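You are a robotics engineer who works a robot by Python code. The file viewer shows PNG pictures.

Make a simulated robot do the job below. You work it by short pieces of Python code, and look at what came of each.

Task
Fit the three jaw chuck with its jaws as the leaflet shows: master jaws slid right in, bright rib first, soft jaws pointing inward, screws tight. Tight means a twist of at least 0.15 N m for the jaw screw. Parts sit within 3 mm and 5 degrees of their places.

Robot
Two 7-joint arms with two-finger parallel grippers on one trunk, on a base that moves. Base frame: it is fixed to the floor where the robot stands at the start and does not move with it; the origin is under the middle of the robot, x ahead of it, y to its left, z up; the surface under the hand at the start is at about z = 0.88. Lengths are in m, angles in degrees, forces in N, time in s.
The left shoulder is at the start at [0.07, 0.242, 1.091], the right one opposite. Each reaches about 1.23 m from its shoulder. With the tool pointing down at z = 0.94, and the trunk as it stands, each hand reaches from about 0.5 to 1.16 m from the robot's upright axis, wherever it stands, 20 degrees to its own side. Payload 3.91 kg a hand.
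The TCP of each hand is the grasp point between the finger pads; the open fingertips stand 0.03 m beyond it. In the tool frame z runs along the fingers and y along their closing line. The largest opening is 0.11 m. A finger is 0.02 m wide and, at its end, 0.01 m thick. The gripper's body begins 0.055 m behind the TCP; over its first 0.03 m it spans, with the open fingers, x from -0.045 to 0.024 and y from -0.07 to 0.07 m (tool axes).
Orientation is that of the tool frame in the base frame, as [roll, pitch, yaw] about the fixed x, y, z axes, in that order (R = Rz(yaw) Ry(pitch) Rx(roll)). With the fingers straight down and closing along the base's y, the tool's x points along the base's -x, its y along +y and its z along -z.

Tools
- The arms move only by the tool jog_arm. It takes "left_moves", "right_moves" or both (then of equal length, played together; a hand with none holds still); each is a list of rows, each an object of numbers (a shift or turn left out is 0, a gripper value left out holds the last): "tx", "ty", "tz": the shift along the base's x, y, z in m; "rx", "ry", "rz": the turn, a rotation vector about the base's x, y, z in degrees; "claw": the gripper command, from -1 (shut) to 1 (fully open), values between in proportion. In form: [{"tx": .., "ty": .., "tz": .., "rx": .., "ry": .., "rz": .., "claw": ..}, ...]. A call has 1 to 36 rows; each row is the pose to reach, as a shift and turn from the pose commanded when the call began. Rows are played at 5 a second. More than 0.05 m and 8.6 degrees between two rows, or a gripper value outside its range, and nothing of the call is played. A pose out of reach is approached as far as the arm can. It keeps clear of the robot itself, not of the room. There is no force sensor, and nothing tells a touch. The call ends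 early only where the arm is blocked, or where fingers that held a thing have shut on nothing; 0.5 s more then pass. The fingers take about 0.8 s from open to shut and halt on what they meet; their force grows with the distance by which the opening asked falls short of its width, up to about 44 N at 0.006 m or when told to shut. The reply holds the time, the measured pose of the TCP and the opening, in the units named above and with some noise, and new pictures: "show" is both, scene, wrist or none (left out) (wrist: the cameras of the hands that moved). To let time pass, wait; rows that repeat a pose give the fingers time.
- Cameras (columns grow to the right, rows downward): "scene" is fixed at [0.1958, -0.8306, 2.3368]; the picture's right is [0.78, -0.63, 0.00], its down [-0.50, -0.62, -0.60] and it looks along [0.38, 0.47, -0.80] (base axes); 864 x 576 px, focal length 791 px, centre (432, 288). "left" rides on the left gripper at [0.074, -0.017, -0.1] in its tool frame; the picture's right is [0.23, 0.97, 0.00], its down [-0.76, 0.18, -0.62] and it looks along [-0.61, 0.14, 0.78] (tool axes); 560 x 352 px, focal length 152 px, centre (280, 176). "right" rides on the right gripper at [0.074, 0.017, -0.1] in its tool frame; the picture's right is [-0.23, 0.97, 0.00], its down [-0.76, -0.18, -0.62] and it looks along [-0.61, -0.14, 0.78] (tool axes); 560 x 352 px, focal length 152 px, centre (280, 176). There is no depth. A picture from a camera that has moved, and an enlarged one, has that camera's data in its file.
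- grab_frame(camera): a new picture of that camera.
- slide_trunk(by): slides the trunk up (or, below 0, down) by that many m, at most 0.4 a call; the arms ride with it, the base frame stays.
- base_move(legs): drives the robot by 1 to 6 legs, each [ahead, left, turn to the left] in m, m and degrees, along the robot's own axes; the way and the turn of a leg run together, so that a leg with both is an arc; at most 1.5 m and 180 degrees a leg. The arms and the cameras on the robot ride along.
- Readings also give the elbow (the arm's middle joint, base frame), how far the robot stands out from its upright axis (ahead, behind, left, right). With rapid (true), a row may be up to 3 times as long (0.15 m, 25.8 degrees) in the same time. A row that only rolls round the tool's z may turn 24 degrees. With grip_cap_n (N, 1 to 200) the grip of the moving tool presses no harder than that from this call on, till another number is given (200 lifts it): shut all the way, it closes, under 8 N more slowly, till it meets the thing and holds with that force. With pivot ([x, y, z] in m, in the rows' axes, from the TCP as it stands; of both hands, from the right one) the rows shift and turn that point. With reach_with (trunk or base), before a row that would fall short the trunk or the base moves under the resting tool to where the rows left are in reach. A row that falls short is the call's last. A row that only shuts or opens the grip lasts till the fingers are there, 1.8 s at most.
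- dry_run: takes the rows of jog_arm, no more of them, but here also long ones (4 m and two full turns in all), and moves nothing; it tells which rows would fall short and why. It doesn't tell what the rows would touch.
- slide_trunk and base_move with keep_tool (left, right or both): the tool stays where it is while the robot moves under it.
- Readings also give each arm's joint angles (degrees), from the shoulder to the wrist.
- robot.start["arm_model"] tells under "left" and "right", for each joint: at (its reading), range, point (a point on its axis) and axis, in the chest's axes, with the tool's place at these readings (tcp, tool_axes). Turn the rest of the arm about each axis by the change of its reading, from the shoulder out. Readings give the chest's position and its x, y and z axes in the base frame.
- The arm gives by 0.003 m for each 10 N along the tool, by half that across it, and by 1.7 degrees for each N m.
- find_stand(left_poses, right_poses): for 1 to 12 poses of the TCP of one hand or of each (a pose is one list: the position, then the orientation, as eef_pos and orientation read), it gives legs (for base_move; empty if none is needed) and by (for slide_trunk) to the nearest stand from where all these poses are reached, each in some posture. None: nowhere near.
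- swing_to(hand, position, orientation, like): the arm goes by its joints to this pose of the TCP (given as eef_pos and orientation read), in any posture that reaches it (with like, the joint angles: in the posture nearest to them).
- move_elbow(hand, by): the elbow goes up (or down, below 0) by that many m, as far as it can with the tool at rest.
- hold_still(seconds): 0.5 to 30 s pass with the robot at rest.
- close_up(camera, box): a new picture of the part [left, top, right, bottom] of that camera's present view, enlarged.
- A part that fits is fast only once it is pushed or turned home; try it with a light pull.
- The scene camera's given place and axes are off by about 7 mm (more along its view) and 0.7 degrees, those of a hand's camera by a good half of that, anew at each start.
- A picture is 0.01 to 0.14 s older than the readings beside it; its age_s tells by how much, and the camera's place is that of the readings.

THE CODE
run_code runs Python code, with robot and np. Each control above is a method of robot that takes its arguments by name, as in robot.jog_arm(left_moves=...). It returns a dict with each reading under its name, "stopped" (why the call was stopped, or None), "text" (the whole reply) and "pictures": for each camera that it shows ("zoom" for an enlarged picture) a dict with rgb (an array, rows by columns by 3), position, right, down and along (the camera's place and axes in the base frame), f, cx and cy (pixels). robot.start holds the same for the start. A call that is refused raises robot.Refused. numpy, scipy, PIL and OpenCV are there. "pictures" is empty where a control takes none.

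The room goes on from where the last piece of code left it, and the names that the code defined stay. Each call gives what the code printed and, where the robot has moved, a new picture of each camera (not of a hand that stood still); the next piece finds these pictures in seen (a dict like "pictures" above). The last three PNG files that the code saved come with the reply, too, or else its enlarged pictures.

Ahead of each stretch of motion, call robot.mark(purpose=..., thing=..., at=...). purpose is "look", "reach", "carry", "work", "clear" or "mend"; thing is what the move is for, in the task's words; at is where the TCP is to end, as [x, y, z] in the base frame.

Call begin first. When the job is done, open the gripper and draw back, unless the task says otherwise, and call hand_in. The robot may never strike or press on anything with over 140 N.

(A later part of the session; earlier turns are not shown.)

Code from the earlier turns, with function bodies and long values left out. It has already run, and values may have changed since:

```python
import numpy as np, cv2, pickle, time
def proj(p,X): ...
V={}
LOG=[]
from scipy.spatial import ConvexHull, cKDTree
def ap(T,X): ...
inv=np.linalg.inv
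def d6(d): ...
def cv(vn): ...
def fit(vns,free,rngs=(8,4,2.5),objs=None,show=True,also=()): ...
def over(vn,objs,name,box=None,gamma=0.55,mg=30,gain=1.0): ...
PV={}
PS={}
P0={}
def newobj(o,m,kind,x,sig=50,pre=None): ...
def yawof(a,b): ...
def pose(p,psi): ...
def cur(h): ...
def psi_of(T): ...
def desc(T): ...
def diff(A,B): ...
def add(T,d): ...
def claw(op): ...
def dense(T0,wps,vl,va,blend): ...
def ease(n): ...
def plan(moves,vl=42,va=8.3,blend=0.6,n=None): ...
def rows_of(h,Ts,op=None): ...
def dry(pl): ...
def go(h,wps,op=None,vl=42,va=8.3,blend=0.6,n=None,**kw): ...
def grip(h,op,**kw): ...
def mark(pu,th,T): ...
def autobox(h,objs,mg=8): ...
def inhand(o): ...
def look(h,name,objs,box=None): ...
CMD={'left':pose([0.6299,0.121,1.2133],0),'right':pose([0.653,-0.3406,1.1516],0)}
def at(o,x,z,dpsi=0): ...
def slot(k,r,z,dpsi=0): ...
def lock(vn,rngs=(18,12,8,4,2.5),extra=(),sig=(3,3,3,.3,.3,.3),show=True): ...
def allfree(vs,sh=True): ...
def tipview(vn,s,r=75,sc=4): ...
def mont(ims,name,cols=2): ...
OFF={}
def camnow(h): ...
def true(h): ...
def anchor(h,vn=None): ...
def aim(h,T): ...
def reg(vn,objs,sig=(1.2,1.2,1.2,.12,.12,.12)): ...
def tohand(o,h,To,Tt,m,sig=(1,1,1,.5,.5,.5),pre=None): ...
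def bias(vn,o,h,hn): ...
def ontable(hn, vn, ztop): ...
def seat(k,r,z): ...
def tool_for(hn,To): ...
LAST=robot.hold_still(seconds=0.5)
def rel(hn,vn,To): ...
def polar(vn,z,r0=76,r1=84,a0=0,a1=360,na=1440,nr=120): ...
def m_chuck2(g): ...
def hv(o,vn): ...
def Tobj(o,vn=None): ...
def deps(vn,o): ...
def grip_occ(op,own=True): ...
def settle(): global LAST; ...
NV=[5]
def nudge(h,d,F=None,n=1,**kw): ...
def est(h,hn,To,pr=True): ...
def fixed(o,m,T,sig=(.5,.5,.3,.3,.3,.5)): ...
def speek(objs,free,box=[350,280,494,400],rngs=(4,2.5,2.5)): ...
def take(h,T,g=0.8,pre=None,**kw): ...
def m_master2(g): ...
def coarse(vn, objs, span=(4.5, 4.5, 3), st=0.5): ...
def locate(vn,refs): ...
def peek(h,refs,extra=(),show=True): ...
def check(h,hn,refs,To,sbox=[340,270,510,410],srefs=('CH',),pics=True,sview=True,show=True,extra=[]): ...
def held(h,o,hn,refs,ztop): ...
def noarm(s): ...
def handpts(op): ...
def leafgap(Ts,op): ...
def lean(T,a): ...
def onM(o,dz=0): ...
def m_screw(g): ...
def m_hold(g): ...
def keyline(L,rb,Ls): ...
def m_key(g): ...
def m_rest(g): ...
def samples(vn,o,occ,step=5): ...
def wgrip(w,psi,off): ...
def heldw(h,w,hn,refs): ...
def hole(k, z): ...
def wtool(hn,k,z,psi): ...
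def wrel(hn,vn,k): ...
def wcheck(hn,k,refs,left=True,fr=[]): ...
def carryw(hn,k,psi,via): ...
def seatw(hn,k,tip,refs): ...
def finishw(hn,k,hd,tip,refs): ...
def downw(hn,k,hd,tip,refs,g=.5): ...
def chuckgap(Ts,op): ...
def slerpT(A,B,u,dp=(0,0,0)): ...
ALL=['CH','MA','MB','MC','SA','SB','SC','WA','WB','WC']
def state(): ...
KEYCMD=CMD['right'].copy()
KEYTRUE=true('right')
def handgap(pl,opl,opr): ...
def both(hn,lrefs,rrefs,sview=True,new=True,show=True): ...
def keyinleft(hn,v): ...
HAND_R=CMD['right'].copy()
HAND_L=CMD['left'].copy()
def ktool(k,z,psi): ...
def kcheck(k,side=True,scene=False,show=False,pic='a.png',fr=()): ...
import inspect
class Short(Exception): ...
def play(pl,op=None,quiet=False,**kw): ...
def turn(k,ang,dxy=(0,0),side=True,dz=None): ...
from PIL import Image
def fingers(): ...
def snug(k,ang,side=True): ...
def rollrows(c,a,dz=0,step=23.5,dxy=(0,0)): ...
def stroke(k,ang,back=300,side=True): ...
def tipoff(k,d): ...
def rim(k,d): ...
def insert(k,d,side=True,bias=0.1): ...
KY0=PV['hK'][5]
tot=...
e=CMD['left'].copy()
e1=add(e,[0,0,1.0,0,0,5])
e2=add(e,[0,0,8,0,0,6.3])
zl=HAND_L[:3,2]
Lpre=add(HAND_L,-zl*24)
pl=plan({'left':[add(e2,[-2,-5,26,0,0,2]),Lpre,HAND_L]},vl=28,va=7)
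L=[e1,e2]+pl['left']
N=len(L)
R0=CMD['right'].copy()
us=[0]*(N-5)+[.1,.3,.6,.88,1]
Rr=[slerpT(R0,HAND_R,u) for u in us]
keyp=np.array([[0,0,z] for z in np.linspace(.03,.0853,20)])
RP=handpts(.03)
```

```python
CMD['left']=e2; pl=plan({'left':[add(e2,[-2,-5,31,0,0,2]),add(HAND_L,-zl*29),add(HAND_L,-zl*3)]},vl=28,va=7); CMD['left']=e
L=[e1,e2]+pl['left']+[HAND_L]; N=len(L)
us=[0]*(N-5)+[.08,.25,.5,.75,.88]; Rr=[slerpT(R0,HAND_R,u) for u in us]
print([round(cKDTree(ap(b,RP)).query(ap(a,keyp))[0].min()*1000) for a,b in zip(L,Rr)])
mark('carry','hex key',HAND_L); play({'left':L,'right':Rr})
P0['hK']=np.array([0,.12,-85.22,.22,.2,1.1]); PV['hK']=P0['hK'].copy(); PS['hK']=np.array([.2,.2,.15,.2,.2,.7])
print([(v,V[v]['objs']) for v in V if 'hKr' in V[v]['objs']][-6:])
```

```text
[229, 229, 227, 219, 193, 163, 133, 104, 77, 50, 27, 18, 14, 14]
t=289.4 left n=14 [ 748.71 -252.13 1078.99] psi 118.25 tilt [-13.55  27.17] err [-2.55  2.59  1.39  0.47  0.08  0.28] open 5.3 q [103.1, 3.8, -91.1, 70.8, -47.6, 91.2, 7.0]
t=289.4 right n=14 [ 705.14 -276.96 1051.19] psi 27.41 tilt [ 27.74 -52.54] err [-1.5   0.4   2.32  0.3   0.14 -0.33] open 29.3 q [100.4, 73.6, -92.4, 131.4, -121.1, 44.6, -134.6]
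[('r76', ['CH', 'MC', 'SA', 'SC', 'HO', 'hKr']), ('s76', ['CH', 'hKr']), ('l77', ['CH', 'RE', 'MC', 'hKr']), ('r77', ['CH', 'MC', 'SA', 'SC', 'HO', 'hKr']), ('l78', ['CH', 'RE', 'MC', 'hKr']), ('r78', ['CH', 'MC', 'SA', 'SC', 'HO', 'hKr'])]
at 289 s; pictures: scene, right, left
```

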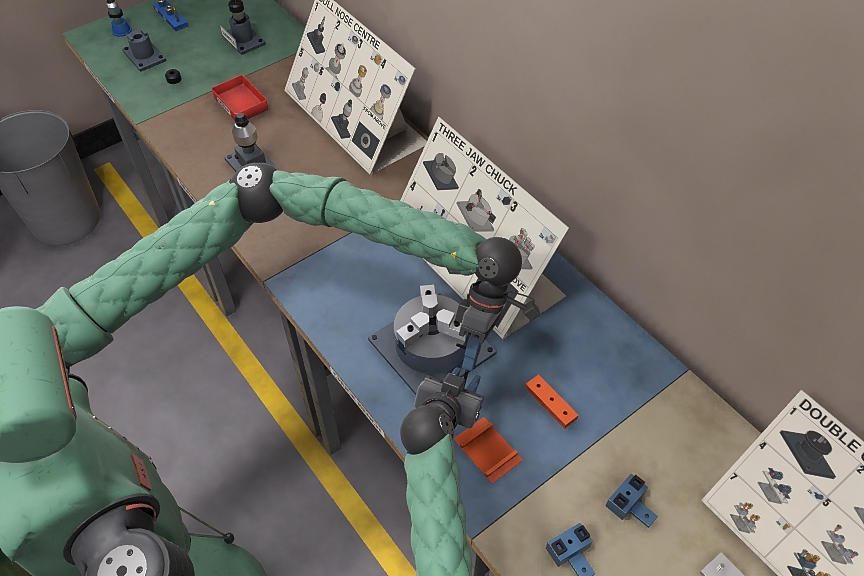

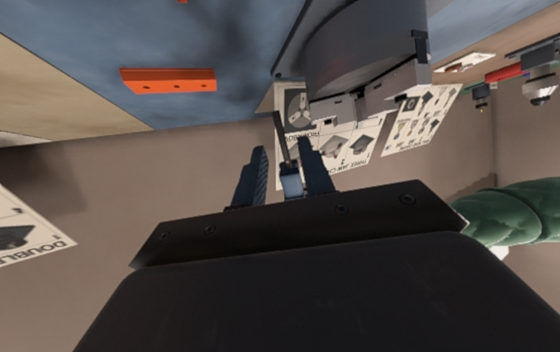

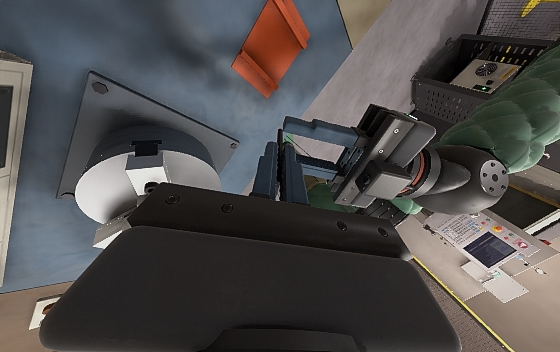

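```python
vv=both('hK',['CH','RE','MC'],['CH','MC','SA','SC','HO'])
Tk=Tobj('hK',vv[0]); Trw=Tk@inv(inhand('hKr')); print('wanted right',desc(Trw)); dd=diff(Trw,true('right')); print('corr',np.round(dd,2),'in tool axes',np.round(true('right')[:3,:3].T@dd[:3],2),np.round(true('right')[:3,:3].T@dd[3:],2))
print('nominal',np.round(diff(HAND_R,CMD['right']),2))
ims=[]
for v in vv:
    u=proj(cv(v),ap(Tk,np.array([[0,0,.035]]))[0]); q=230 if v[0]!='s' else 160; ims.append(over(v,['hK'],None,box=np.r_[u-q,u+q],gain=1.5).resize((560,560)))
mont(ims,'a.png',cols=3)
```

```text
v_l149 [ 1.   -1.86 -0.09 -0.18 -0.06 -0.26] +- [0.06 0.05 0.03 0.01 0.02 0.01]
v_r149 [ 2.08 -0.66 -1.56  0.07  0.11  0.11] +- [0.05 0.05 0.04 0.01 0.02 0.01]
hK [  0.43   0.16 -85.2    0.18   0.04   1.3 ] +- [0.06 0.07 0.07 0.08 0.05 0.27]
l149 {'CH': (329, 0.11), 'RE': (147, 0.25), 'MC': (88, 0.34), 'hK': (56, 0.15)}
r149 {'CH': (315, 0.17), 'MC': (59, 0.4), 'SA': (246, 0.36), 'SC': (219, 0.32), 'HO': (134, 0.43), 'hK': (195, 0.23)}
s149 {'CH': (293, 0.14), 'hK': (38, 0.12)}
anchor left [ 749.62 -253.32 1078.5 ] psi 117.99 tilt [-13.6   27.17] off [-1.64  1.4   0.9   0.29  0.02  0.02]
anchor right [ 706.55 -278.09 1050.62] psi 27.33 tilt [ 27.81 -52.43] off [-0.08 -0.73  1.75  0.37  0.25 -0.22]
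wanted right [ 709.57 -273.96 1048.11] psi 27.29 tilt [ 29.06 -51.92]
corr [ 3.02  4.13 -2.51  0.75  0.24  1.27] in tool axes [-0.17  2.22  5.24] [-1.49 -0.13  0.02]
nominal [ 3.19  1.7  -2.14 -0.   -0.    0.  ]
at 289 s; pictures: a.png
```

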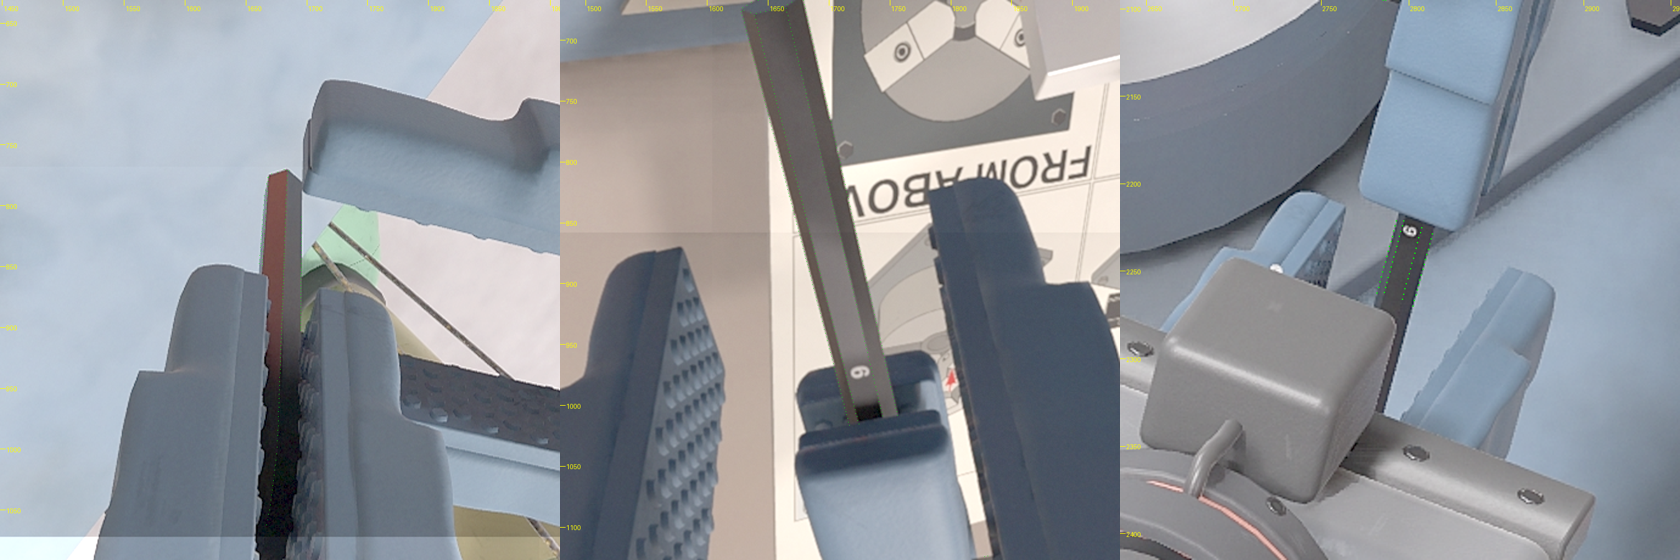

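```python
c=CMD['right'].copy(); T1=add(c,dd*.92)
mark('reach','hex key',T1); play({'right':[add(c,dd*.6),T1]},{'right':[.022,.016]})
vv=both('hK',['CH','RE','MC'],['CH','MC','SA','SC','HO'],show=False)
Tk=Tobj('hK',vv[0]); Trw=Tk@inv(inhand('hKr')); dd=diff(Trw,true('right')); print('corr',np.round(dd,2),'in tool axes',np.round(true('right')[:3,:3].T@dd[:3],2),np.round(true('right')[:3,:3].T@dd[3:],2))
```

```text
t=290.2 right n=2 [ 708.41 -272.68 1047.81] psi 27.29 tilt [ 29.02 -51.95] err [-1.    0.88  1.25  0.4   0.26 -0.16] open 15.5 q [100.0, 73.4, -92.5, 130.8, -120.0, 43.0, -135.7]
anchor left [ 750.16 -253.42 1077.9 ] psi 117.99 tilt [-13.6   27.16] off [-1.1   1.3   0.3   0.29  0.01  0.03]
anchor right [ 709.82 -274.01 1047.85] psi 27.40 tilt [ 29.15 -51.95] off [ 0.41 -0.44  1.28  0.43  0.2  -0.05]
corr [ 0.34 -0.04 -0.34 -0.01  0.05 -0.1 ] in tool axes [ 0.15 -0.21  0.4 ] [0.08 0.05 0.06]
at 290 s; pictures: scene, right, 3585_zoom.png, 3586_zoom.png, 3587_zoom.png
```

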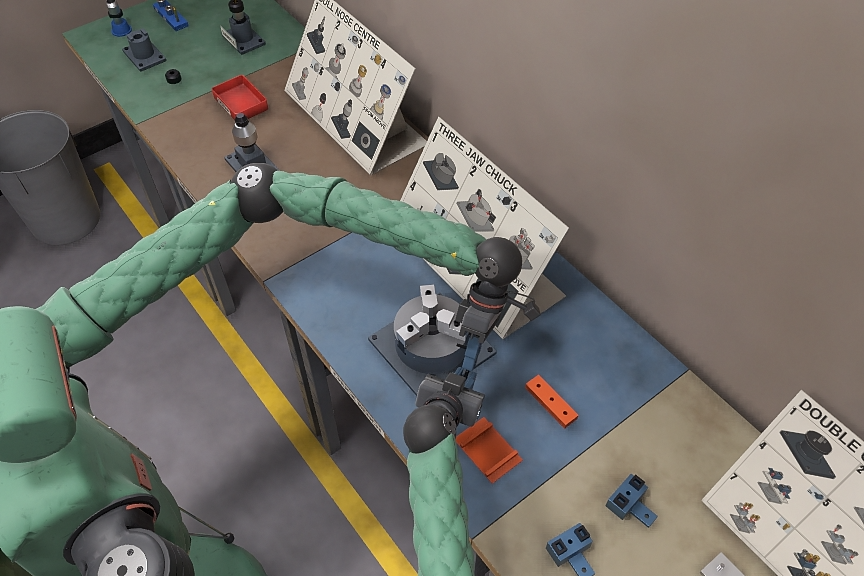

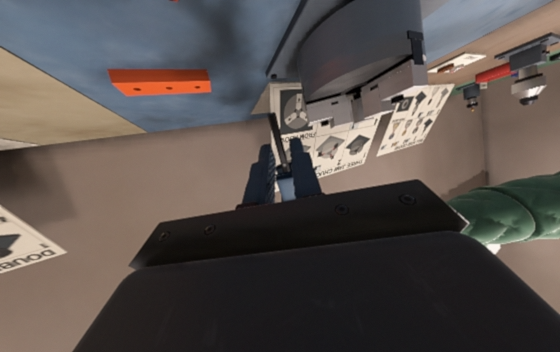

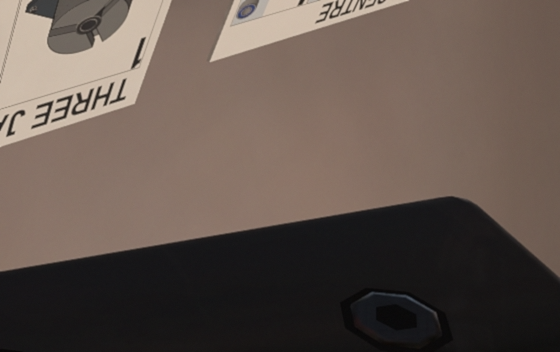

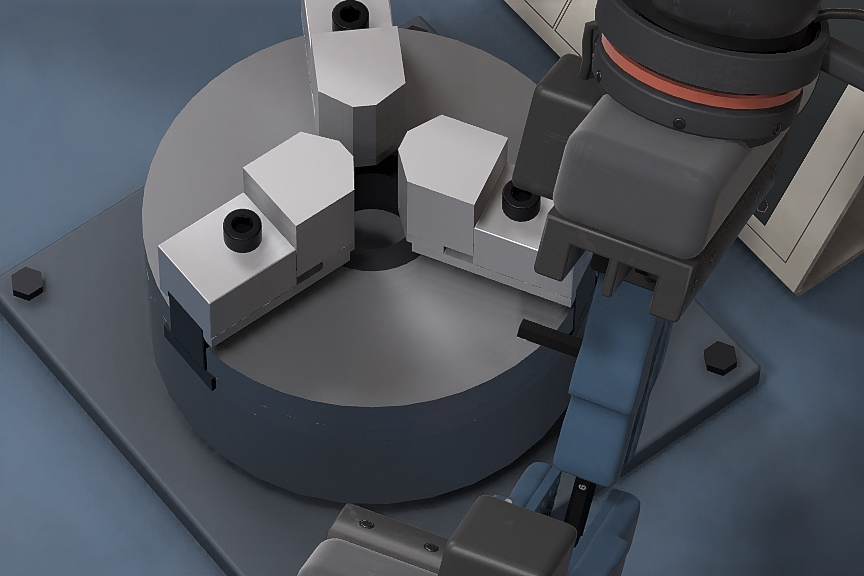

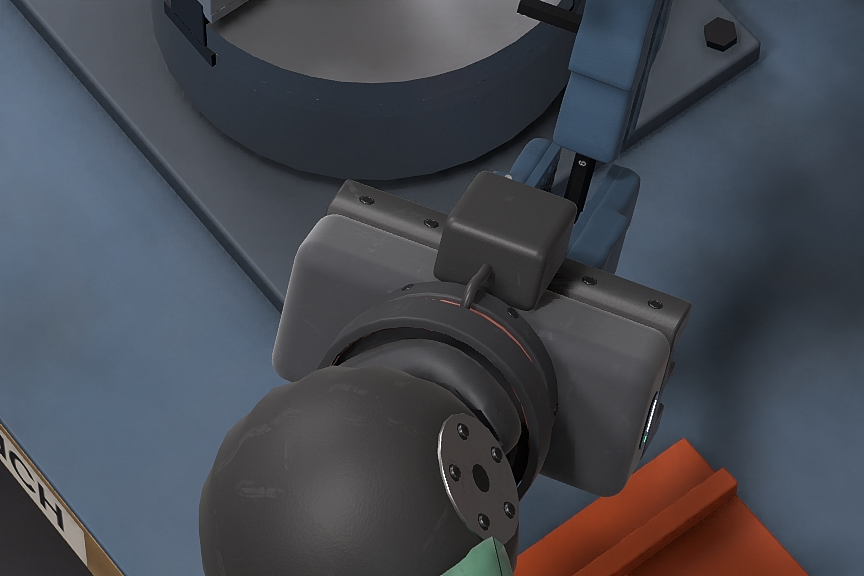

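```python
grip('right',0); print(LAST['right_opening']); assert .0052<LAST['right_opening']<.0066
mark('clear','hex key',CMD['left']); grip('left',.032)
P0['hKr']=PV['hKr'].copy(); PS['hKr']=np.array([1,.5,1,1,1,1.5])
vv=both('hKr',['CH','RE','MC'],['CH','MC','SA','SC','HO'])
Tk=Tobj('hKr',vv[1]); ims=[]
for v in vv:
    u=proj(cv(v),ap(Tk,np.array([[0,0,.05]]))[0]); q=260 if v[0]!='s' else 180; ims.append(over(v,['hKr'],None,box=np.r_[u-q,u+q],gain=1.5).resize((560,560)))
mont(ims,'a.png',cols=3); print(LAST['right_opening'])
print({k:robot.start[k] for k in robot.start if 'eef' in k or 'orient' in k or 'opening' in k})
```

```text
t=290.7 right n=1 [ 708.33 -273.07 1048.58] psi 27.58 tilt [ 29.   -52.26] err [-1.08  0.49  2.02  0.29 -0.1  -0.31] open 5.7 q [99.9, 73.4, -92.5, 131.0, -120.6, 43.1, -135.5]
0.0057
t=291.5 left n=1 [ 749.62 -251.32 1078.94] psi 118.18 tilt [-13.52  27.13] err [-1.64  3.39  1.35  0.46  0.02  0.21] open 32.1 q [103.1, 3.8, -91.1, 70.8, -47.6, 91.1, 7.1]
v_l151 [ 0.03 -2.42 -0.12 -0.21 -0.   -0.12] +- [0.06 0.05 0.03 0.01 0.02 0.01]
v_r151 [ 2.06 -1.53 -0.07  0.02 -0.05 -0.02] +- [0.05 0.06 0.04 0.01 0.02 0.02]
hKr [-36.28   0.03 -24.07   0.29  -0.13  89.67] +- [0.05 0.03 0.13 0.09 0.16 0.07]
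l151 {'CH': (329, 0.1), 'RE': (147, 0.18), 'MC': (88, 0.31), 'hKr': (84, 0.15)}
r151 {'CH': (319, 0.2), 'MC': (57, 0.45), 'SA': (242, 0.33), 'SC': (215, 0.3), 'HO': (137, 0.41), 'hKr': (166, 0.12)}
s151 {'CH': (289, 0.14), 'hKr': (13, 0.09)}
anchor left [ 749.78 -253.07 1078.57] psi 118.05 tilt [-13.67  27.15] off [-1.48  1.65  0.97  0.25  0.02  0.09]
anchor right [ 709.2  -273.87 1048.04] psi 28.09 tilt [ 29.22 -52.1 ] off [-0.21 -0.31  1.48  0.15 -0.14 -0.05]
0.0057
{'left_eef_pos': [0.6299, 0.121, 1.2133], 'left_orientation': [180.0, 0.0, 179.9], 'left_opening': 0.11, 'right_eef_pos': [0.653, -0.3406, 1.1516], 'right_orientation': [179.9, -0.1, 180.0], 'right_opening': 0.1102}
at 292 s; pictures: scene, right, left, a.png
```

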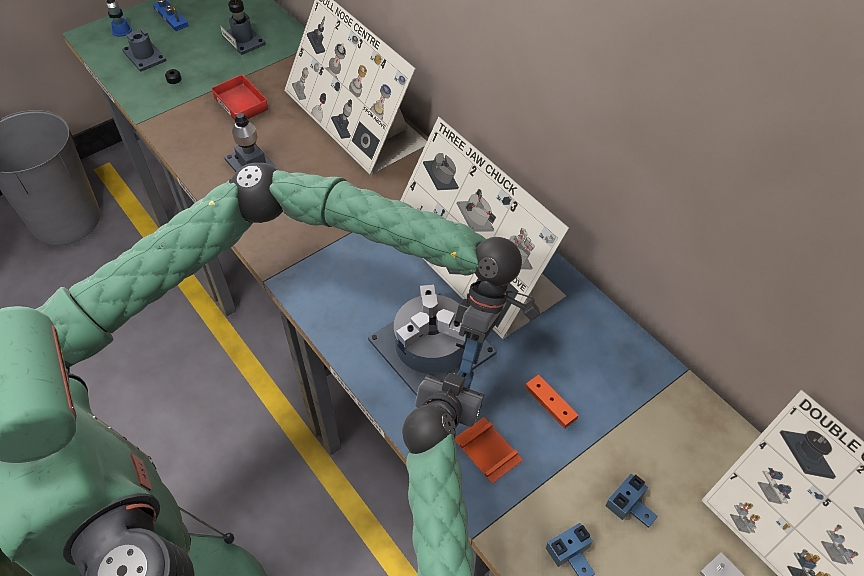

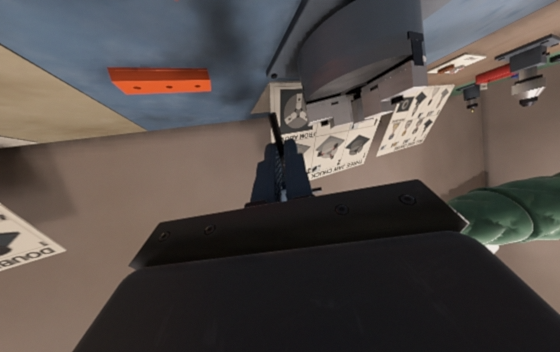

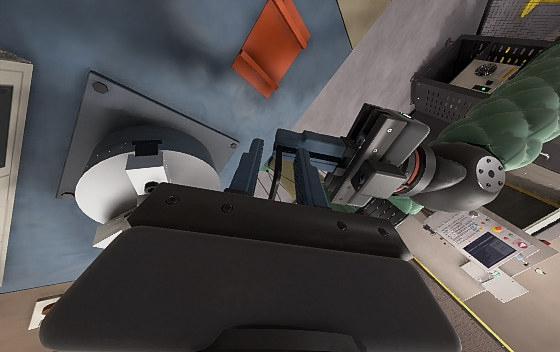

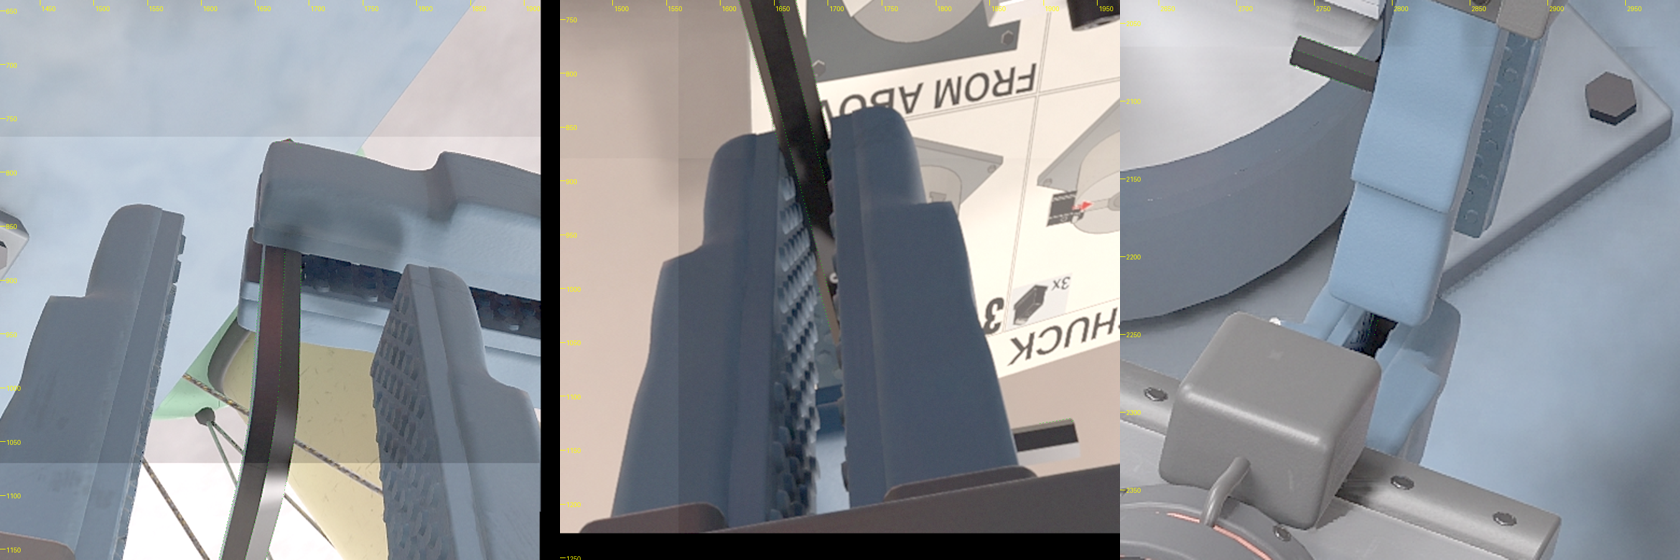

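```python
s=speek(ALL,['SA','SB','WA','WB']); state()
Tput=Tobj('K0')@inv(inhand('hKr')); print(desc(Tput))
offg=diff(KEYTRUE,KEYCMD); Tpc=add(Tput,-offg); print(desc(Tpc))
cl=CMD['left'].copy(); cr=CMD['right'].copy()
Lpark=pose([.64,.11,1.2],110) if pose([1,0,0],0)[0,3]==1 else pose([640,110,1200],110)
pr=plan({'right':[slerpT(Tpc,cr,.4,[0,-15,45]),add(Tpc,[0,0,42]),add(Tpc,[0,0,12])]},vl=30,va=8)['right']
Rr=[cr]*3+pr
pL=plan({'left':[add(cl,-cl[:3,2]*85),Lpark]},vl=27,va=7)['left']
N=max(len(Rr),len(pL)); print(len(Rr),len(pL)); pL=plan({'left':[add(cl,-cl[:3,2]*85),Lpark]},vl=27,va=7,n=N)['left']; Rr=[cr]*(N-len(Rr))+Rr
ops=[float(np.clip(.032+(i-6)*.02,.032,.11)) for i in range(N)]
kp=np.array([[0,0,z] for z in np.linspace(0,.101,20)]+[[x,0,.101] for x in np.linspace(0,.043,8)])
for a,b,o in zip(pL,Rr,ops):
    K=ap(b@inhand('hKr'),kp)
    print(desc(a),'|',desc(b),'hands',handgap({'left':[a],'right':[b]},o,.006),'key-left',round(cKDTree(ap(a,handpts(o))).query(K)[0].min()*1000),'chuck',chuckgap([a],o),chuckgap([b],.006),'keyz',round(K[:,2].min()*1000),'leaf',leafgap([a],o)[0])
print(robot.dry_run(left_moves=rows_of('left',pL,None),right_moves=rows_of('right',Rr,None))['text'])
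```

```text
SA [724.72 -94.66 996.94  -0.08   0.05  -1.39] +- [0.06 0.07 0.1  0.14 0.16 0.15]
SB [ 807.95  -48.57  996.95    0.02    0.1  -122.26] +- [0.08 0.09 0.1  0.13 0.12 0.12]
WA [  724.54   -94.78  1005.34    -0.03     0.03 -1794.45] +- [0.2  0.27 0.46 0.3  0.3  0.5 ]
WB [  807.97   -48.51  1005.      -0.01     0.01 -1885.21] +- [0.24 0.29 0.45 0.3  0.3  0.5 ]
s152 {'CH': (196, 0.07), 'MA': (38, 0.39), 'SA': (166, 0.18), 'SB': (140, 0.18), 'SC': (82, 0.12), 'WA': (35, 0.16), 'WB': (28, 0.13)}
MA [ 0.07  0.11 -0.5 ] 0.6 | SA [ 0.12  0.02 -0.04] -0.3 | WA [-0.05 -0.1   8.36] -1794.5
MC [-0.11  0.15 -0.09] -0.3 | SC [ 0.11 -0.2  -0.1 ] -0.9 | WC [ 0.14 -0.09  8.28] -1825.1
MB [-0.11 -0.22 -0.26] 0.1 | SB [ 0.01 -0.   -0.03] -1.2 | WB [-0.06 -0.01  8.02] -1885.2
[ 699.28 -345.    918.73] psi -90.72 tilt [-0.28  0.17]
[ 700.69 -344.41  916.88] psi -90.83 tilt [-0.48  0.11]
22 19
[ 755.37 -252.61 1085.44] psi 117.96 tilt [-13.87  27.16] | [ 709.41 -273.56 1046.56] psi 28.25 tilt [ 29.17 -51.9 ] hands [17] key-left 15 chuck [53] [76] keyz 1003 leaf [164]
[ 763.6  -248.4  1101.13] psi 117.96 tilt [-13.87  27.16] | [ 709.41 -273.56 1046.56] psi 28.25 tilt [ 29.17 -51.9 ] hands [35] key-left 16 chuck [58] [76] keyz 1003 leaf [165]
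[ 773.88 -243.13 1120.74] psi 117.96 tilt [-13.87  27.16] | [ 709.41 -273.56 1046.56] psi 28.25 tilt [ 29.17 -51.9 ] hands [58] key-left 16 chuck [68] [76] keyz 1003 leaf [166]
[ 783.78 -237.56 1140.03] psi 117.95 tilt [-13.85  27.13] | [ 709.2  -275.9  1045.23] psi 23.26 tilt [ 26.47 -52.34] hands [72] key-left 32 chuck [88] [79] keyz 1002 leaf [167]
[ 784.8  -224.88 1151.63] psi 117.73 tilt [-13.4   26.37] | [ 708.77 -280.59 1042.56] psi 13.98 tilt [ 21.41 -52.57] hands [78] key-left 45 chuck [99] [84] keyz 999 leaf [173]
[ 776.49 -204.71 1155.16] psi 117.28 tilt [-12.51  24.85] | [ 708.24 -286.44 1039.22] psi 3.63 tilt [ 15.78 -51.81] hands [77] key-left 51 chuck [103] [92] keyz 996 leaf [185]
[ 767.51 -184.01 1158.11] psi 116.82 tilt [-11.59  23.26] | [ 707.71 -292.29 1035.88] psi -5.52 tilt [ 10.95 -50.14] hands [79] key-left 74 chuck [107] [94] keyz 993 leaf [197]
[ 758.53 -163.3  1161.06] psi 116.34 tilt [-10.69  21.67] | [ 707.17 -298.14 1032.54] psi -13.70 tilt [  6.87 -47.76] hands [76] key-left 108 chuck [106] [93] keyz 991 leaf [208]
[ 749.55 -142.6  1164.01] psi 115.87 tilt [-9.8  20.07] | [ 706.64 -303.99 1029.2 ] psi -21.14 tilt [  3.46 -44.84] hands [87] key-left 147 chuck [106] [93] keyz 988 leaf [220]
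[ 740.57 -121.89 1166.96] psi 115.39 tilt [-8.92 18.47] | [ 706.11 -309.85 1025.86] psi -28.03 tilt [  0.65 -41.51] hands [104] key-left 187 chuck [106] [96] keyz 986 leaf [230]
[ 731.59 -101.19 1169.91] psi 114.91 tilt [-8.05 16.85] | [ 705.58 -315.7  1022.53] psi -34.53 tilt [ -1.61 -37.86] hands [115] key-left 227 chuck [108] [95] keyz 984 leaf [232]
[ 722.62  -80.48 1172.86] psi 114.43 tilt [-7.2  15.23] | [ 705.05 -321.55 1019.19] psi -40.75 tilt [ -3.35 -33.96] hands [132] key-left 258 chuck [112] [94] keyz 982 leaf [241]
[ 713.64  -59.78 1175.81] psi 113.95 tilt [-6.36 13.6 ] | [ 704.51 -327.4  1015.85] psi -46.81 tilt [ -4.62 -29.89] hands [148] key-left 279 chuck [117] [95] keyz 980 leaf [250]
[ 704.66  -39.07 1178.76] psi 113.47 tilt [-5.53 11.97] | [ 703.98 -331.69 1010.45] psi -52.79 tilt [ -5.42 -25.68] hands [154] key-left 300 chuck [122] [96] keyz 976 leaf [259]
[ 695.68  -18.37 1181.71] psi 112.98 tilt [-4.72 10.33] | [ 703.45 -333.87 1002.26] psi -58.74 tilt [ -5.77 -21.4 ] hands [169] key-left 323 chuck [127] [96] keyz 970 leaf [268]
[ 686.7     2.34 1184.66] psi 112.50 tilt [-3.92  8.68] | [ 702.92 -335.91  993.88] psi -64.72 tilt [ -5.68 -17.09] hands [183] key-left 346 chuck [131] [84] keyz 963 leaf [278]
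[ 677.72   23.04 1187.61] psi 112.01 tilt [-3.14  7.02] | [ 702.38 -337.94  985.5 ] psi -70.78 tilt [ -5.14 -12.8 ] hands [199] key-left 369 chuck [136] [74] keyz 956 leaf [287]
[ 668.74   43.75 1190.56] psi 111.53 tilt [-2.37  5.36] | [ 701.85 -339.98  977.13] psi -76.94 tilt [-4.15 -8.58] hands [223] key-left 393 chuck [141] [68] keyz 950 leaf [296]
[ 659.76   64.45 1193.51] psi 111.05 tilt [-1.61  3.69] | [ 701.32 -342.01  968.75] psi -83.24 tilt [-2.72 -4.48] hands [251] key-left 417 chuck [146] [66] keyz 943 leaf [305]
[ 650.78   85.15 1196.46] psi 110.57 tilt [-0.87  2.02] | [ 700.84 -343.86  958.41] psi -89.06 tilt [-1.05 -0.92] hands [284] key-left 443 chuck [151] [68] keyz 934 leaf [315]
[ 643.59  101.72 1198.82] psi 110.19 tilt [-0.29  0.67] | [ 700.69 -344.41  940.63] psi -90.83 tilt [-0.48  0.11] hands [310] key-left 469 chuck [155] [69] keyz 916 leaf [322]
[ 640.  110. 1200.] psi 110.00 tilt [ 0. -0.] | [ 700.69 -344.41  928.88] psi -90.83 tilt [-0.48  0.11] hands [322] key-left 483 chuck [157] [69] keyz 905 leaf [326]
every row is in reach
at 292 s; pictures: scene, 3635_zoom.png, 3636_zoom.png
```

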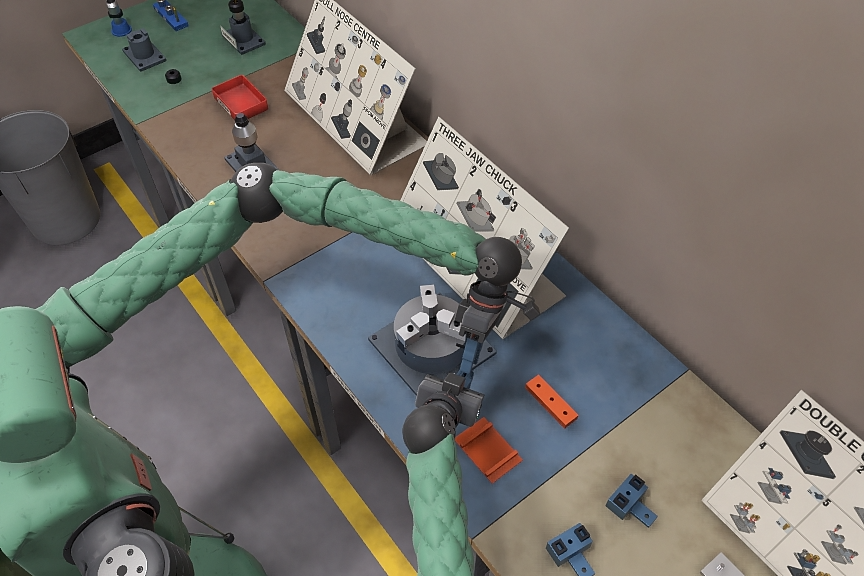

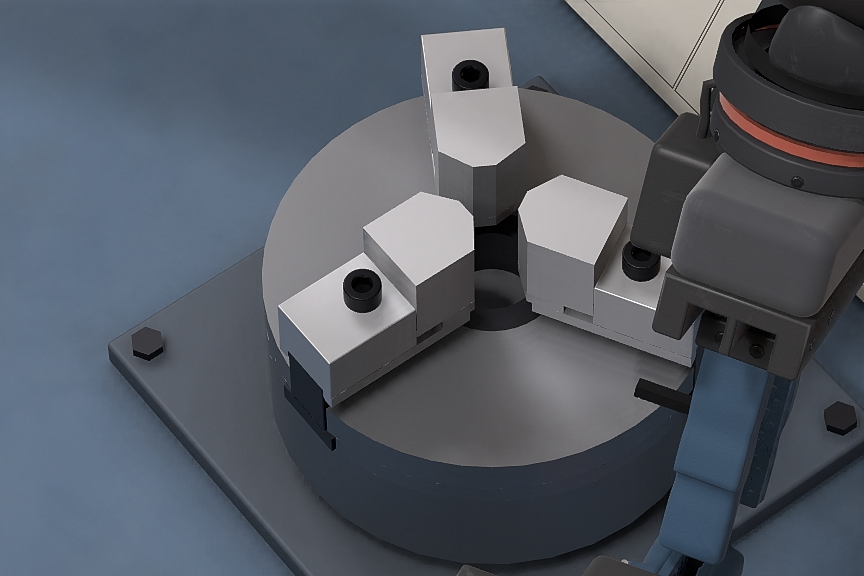

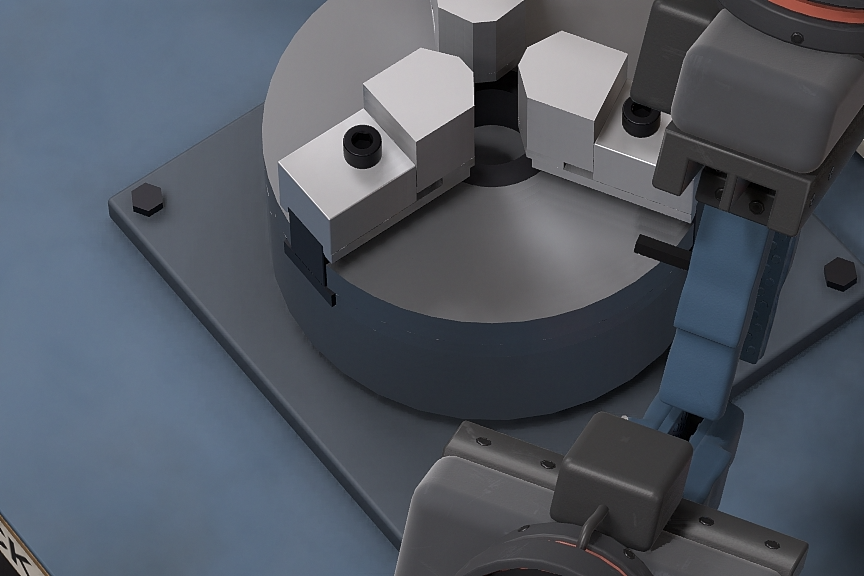

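```python
mark('carry','hex key',Tpc); play({'left':pL,'right':Rr},{'left':ops})
NV[0]+=1; a='r'+str(NV[0]); look('right',a,['RE','CH','HO','hKr']); V[a]['objs']=['RE','CH','HO']; locate(a,['RE','CH','HO']); V[a]['objs']=['RE','CH','HO','hKr']
fit([a],['v_'+a,'hKr'],(6,4,2.5,2.5)); anchor('right',a)
print(np.round(diff(Tobj('K0')@inv(inhand('hKr')),true('right')),2))
u=proj(cv(a),Tobj('RE')[:3,3]); q=330; over(a,['RE','hKr'],None,box=np.r_[u-q,u+q],gain=1.3).resize((900,900)).save('a.png')
```

```text
t=296.4 left n=22 [ 637.5   113.43 1200.19] psi 110.69 tilt [0.14 0.03] err [-2.5   3.43  0.19  0.14  0.03  0.69] open 110.1 q [120.4, 41.2, -91.4, 111.2, -62.1, 98.7, 2.6]
t=296.4 right n=22 [ 699.38 -342.88  931.27] psi -91.04 tilt [-0.33  0.01] err [-1.32  1.53  2.39  0.14 -0.11 -0.21] open 5.7 q [95.6, 62.8, -92.1, 114.2, -87.1, 91.7, -37.8]
v_r153 [ 1.26 -0.66 -0.24  0.02 -0.11  0.08] +- [0.03 0.04 0.07 0.03 0.02 0.01]
hKr [-36.39  -0.05 -24.07   0.21   0.02  89.83] +- [0.13 0.06 0.46 0.26 0.39 0.07]
r153 {'RE': (152, 0.26), 'HO': (116, 0.3), 'hKr': (176, 0.2)}
anchor right [ 699.71 -344.02  930.69] psi -90.96 tilt [-0.31 -0.1 ] off [-0.98  0.39  1.81  0.16 -0.21 -0.13]
[ -0.51  -1.1  -12.01   0.11   0.11   0.08]
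at 296 s; pictures: scene, right, left, a.png
```

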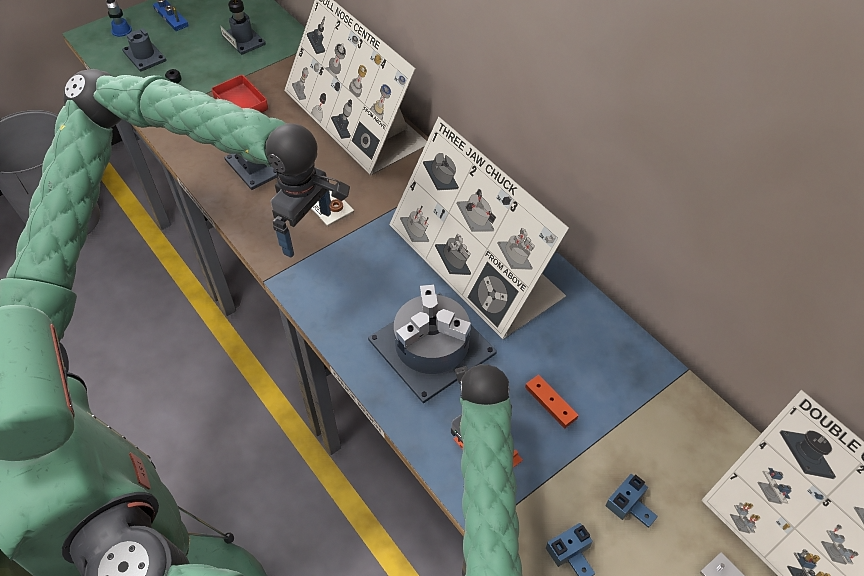

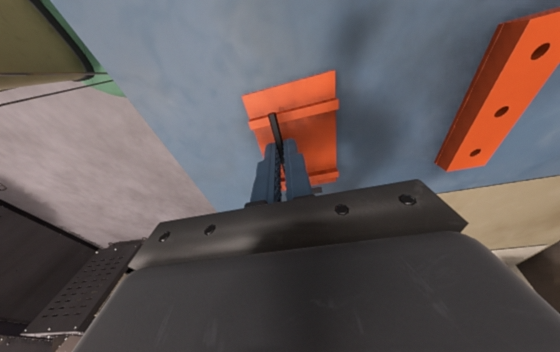

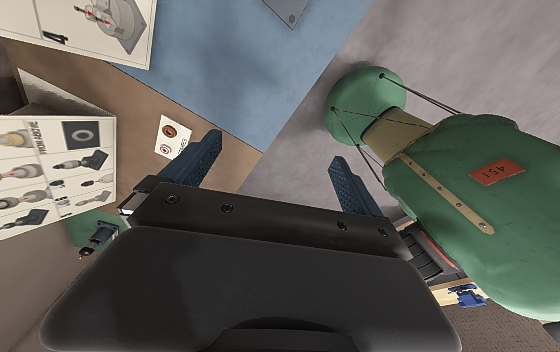

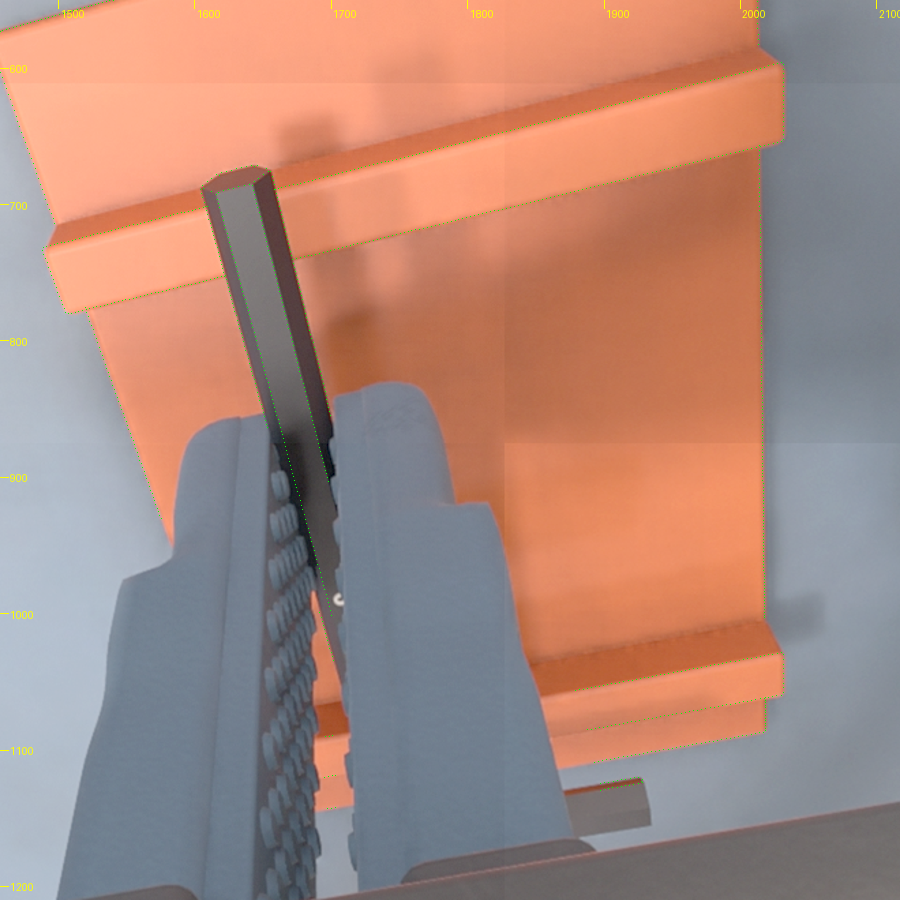

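```python
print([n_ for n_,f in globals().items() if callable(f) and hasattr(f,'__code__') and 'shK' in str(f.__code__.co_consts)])
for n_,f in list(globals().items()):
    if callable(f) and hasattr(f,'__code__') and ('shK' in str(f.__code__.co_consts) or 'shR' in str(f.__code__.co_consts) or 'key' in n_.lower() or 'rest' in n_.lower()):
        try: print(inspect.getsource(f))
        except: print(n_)
print(np.round((inv(Tobj('RE'))@Tobj('K0'))[:3]*[1,1,1,1000],2))
old=[v for v in V if 'K0' in V[v]['objs']]; print(old)
v=old[0]; u=proj(cv(v),Tobj('RE')[:3,3]); q=230; over(v,['RE','K0'],None,box=np.r_[u-q,u+q],gain=1.2).resize((900,900)).save('a.png')
```

```text
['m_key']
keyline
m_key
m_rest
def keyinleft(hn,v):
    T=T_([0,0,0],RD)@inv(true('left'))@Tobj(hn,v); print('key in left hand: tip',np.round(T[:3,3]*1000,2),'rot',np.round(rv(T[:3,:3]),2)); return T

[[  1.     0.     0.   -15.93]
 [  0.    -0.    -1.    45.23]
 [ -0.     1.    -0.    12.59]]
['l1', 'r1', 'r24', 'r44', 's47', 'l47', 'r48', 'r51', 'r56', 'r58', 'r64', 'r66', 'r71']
at 296 s; pictures: a.png
```

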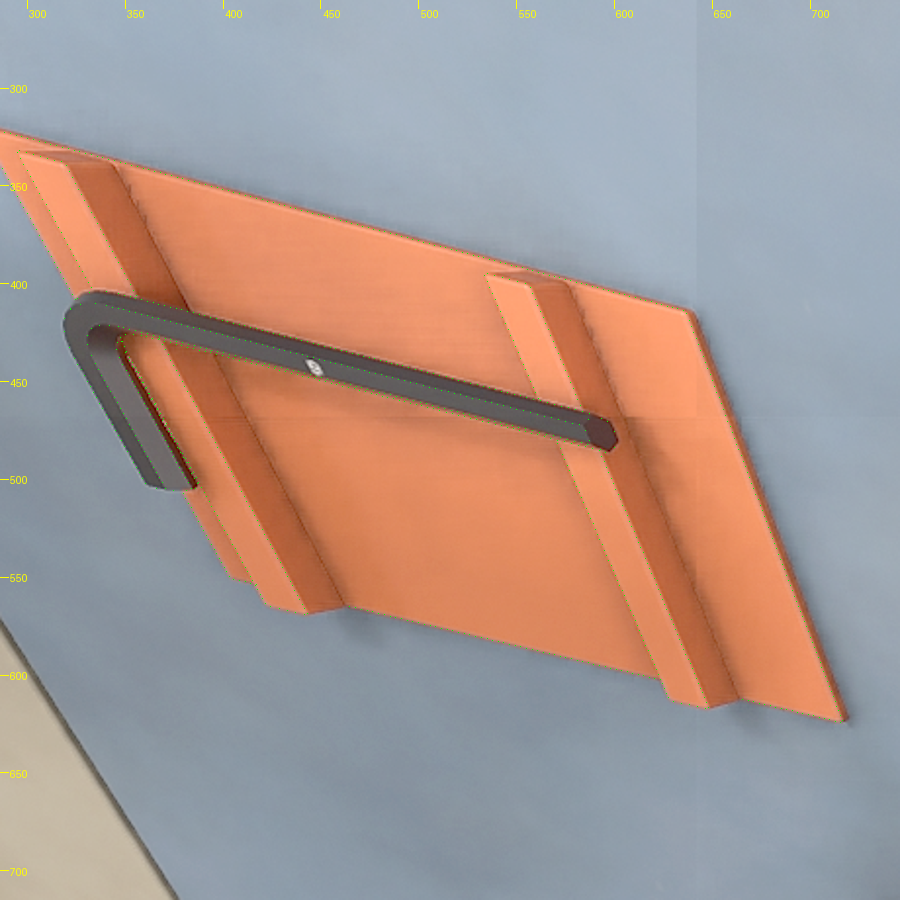

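```python
c=CMD['right'].copy(); rows=[add(c,[-.2*v_,.9*v_,-12.3*u]) for u,v_ in ((.45,.7),(.82,1),(1,1))]
mark('carry','hex key',rows[-1]); play({'right':rows})
NV[0]+=1; a='r'+str(NV[0]); look('right',a,['RE','HO','hKr']); V[a]['objs']=['RE','HO']; locate(a,['RE','HO']); V[a]['objs']=['RE','HO','hKr']
fit([a],['v_'+a,'hKr'],(6,4,2.5,2.5)); anchor('right',a)
print('key vs old place',np.round(diff(Tobj('hKr',a),Tobj('K0')),2))
u=proj(cv(a),Tobj('RE')[:3,3]); q=330; over(a,['RE','hKr'],None,box=np.r_[u-q,u+q],gain=1.3).resize((900,900)).save('a.png')
```

```text
t=297.2 right n=3 [ 698.84 -341.96  918.53] psi -90.96 tilt [-0.3  -0.06] err [-1.65  1.55  1.95  0.18 -0.17 -0.13] open 5.7 q [94.7, 62.8, -92.3, 114.3, -87.9, 90.8, -37.6]
v_r154 [ 1.16 -1.21  0.28 -0.   -0.14  0.03] +- [0.03 0.04 0.07 0.03 0.02 0.01]
hKr [-36.46  -0.01 -23.78   0.42   0.11  89.8 ] +- [0.13 0.06 0.46 0.27 0.39 0.08]
r154 {'RE': (136, 0.35), 'HO': (101, 0.41), 'hKr': (181, 0.18)}
anchor right [ 699.64 -343.54  918.75] psi -90.93 tilt [-0.3 -0.2] off [-0.85 -0.02  2.17  0.18 -0.31 -0.1 ]
key vs old place [ 0.6   1.62  0.29  0.11 -0.13 -0.08]
at 297 s; pictures: scene, right, a.png
```

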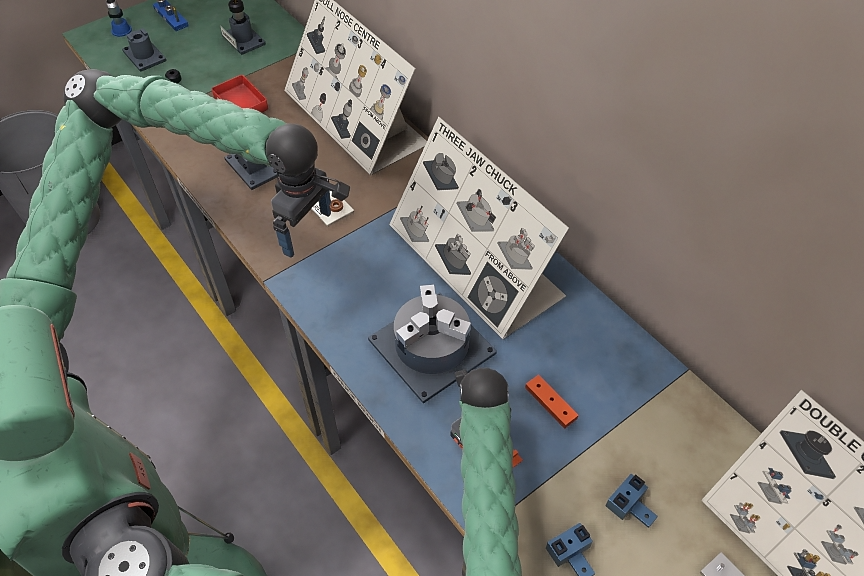

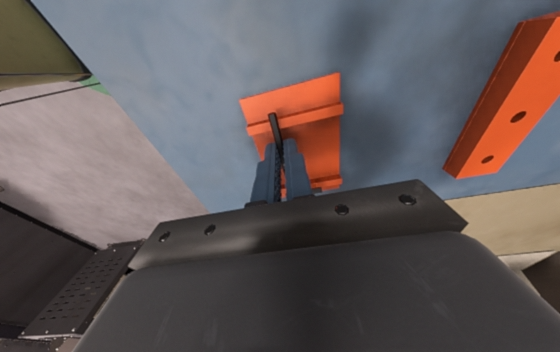

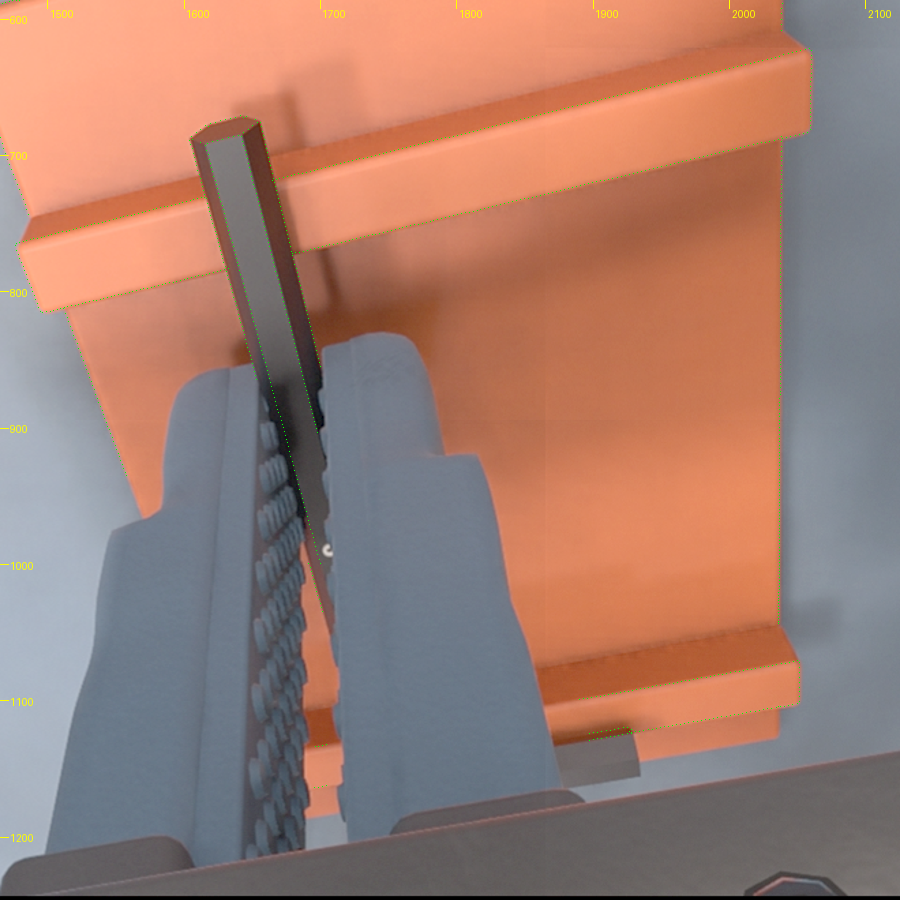

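```python
c=CMD['right'].copy(); Rpark=add(c,[-50,0,215])
mark('clear','hex key',Rpark); grip('right',.03)
pr=plan({'right':[add(c,[0,0,45]),Rpark]},vl=36)['right']
play({'right':pr},{'right':[float(np.clip(.03+(i-1)*.025,.03,.11)) for i in range(len(pr))]})
K0old=Tobj('K0').copy(); REold=PV['RE'].copy(); HOold=PV['HO'].copy()
P0['K0']=PV['K0'].copy(); PS['K0']=np.array([3,3,1,2,2,2.])
a=peek('right',['CH','SA','SB','SC','RE','HO','K0'],['K0'])
print('key vs old',np.round(diff(Tobj('K0'),K0old),2))
u=proj(cv(a),Tobj('RE')[:3,3]); q=200; over(a,['RE','K0'],None,box=np.r_[u-q,u+q],gain=1.3).resize((800,800)).save('a.png')
s=speek(ALL,['SA','SB','SC','WA','WB','WC']); state()
r=robot.close_up(camera='scene',box=[355,278,511,382]); Image.fromarray(r['pictures']['zoom']['rgb']).save('b.png')
r=robot.close_up(camera='scene',box=[310,112,652,340]); Image.fromarray(r['pictures']['zoom']['rgb']).save('c.png')
```

```text
t=298.0 right n=1 [ 698.62 -342.59  918.14] psi -91.03 tilt [-0.29  0.02] err [-1.87  0.92  1.56  0.19 -0.09 -0.2 ] open 29.7 q [94.6, 62.9, -92.3, 114.3, -87.9, 90.8, -37.7]
t=300.0 right n=8 [ 649.58 -339.13 1133.5 ] psi -90.92 tilt [-0.31  0.04] err [-0.92  4.39  1.92  0.17 -0.07 -0.09] open 109.9 q [108.8, 62.4, -84.5, 114.4, -72.9, 106.4, -34.3]
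v_r155 [ 2.12 -0.89 -0.04 -0.01  0.03 -0.01] +- [0.21 0.23 0.2  0.05 0.05 0.02]
K0 [ 700.33 -307.94  894.27    0.72   -0.13   -1.11] +- [0.12 0.72 0.94 1.24 0.8  0.15]
r155 {'RE': (179, 0.15), 'HO': (148, 0.12), 'K0': (223, 0.21)}
anchor right [ 651.07 -339.45 1133.27] psi -90.92 tilt [-0.32  0.07] off [ 0.58  4.07  1.69  0.16 -0.04 -0.09]
key vs old [ 0.63  0.9  -0.21  0.71 -0.17 -0.06]
SA [724.73 -94.7  996.95  -0.04   0.03  -1.27] +- [0.07 0.08 0.1  0.19 0.16 0.18]
SB [ 807.94  -48.56  996.95    0.04    0.09 -122.22] +- [0.08 0.09 0.1  0.14 0.12 0.13]
SC [ 806.31 -143.66  996.87    0.      0.    118.02] +- [0.8 0.8 0.1 0.2 0.2 1. ]
WA [  724.47   -94.78  1005.33    -0.       0.   -1794.45] +- [0.33 0.29 0.46 0.3  0.3  0.5 ]
WB [  807.96   -48.49  1005.      -0.      -0.01 -1885.21] +- [0.24 0.29 0.45 0.3  0.3  0.5 ]
WC [  806.25  -143.65  1005.24     0.       0.   -1825.11] +- [0.8 0.8 0.5 0.3 0.3 0.5]
s156 {'CH': (95, 0.07), 'MA': (38, 0.4), 'SA': (91, 0.12), 'SB': (118, 0.15), 'WA': (8, 0.13), 'WB': (29, 0.17)}
MA [ 0.07  0.11 -0.5 ] 0.6 | SA [ 0.14 -0.02 -0.03] -0.2 | WA [-0.12 -0.11  8.35] -1794.5
MC [-0.11  0.15 -0.09] -0.3 | SC [ 0.09 -0.16 -0.11] -0.9 | WC [ 0.12 -0.12  8.26] -1825.1
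MB [-0.11 -0.22 -0.26] 0.1 | SB [-0.   -0.01 -0.03] -1.2 | WB [-0.07 -0.03  8.02] -1885.2
at 300 s; pictures: scene, right, a.png, b.png, c.png
```

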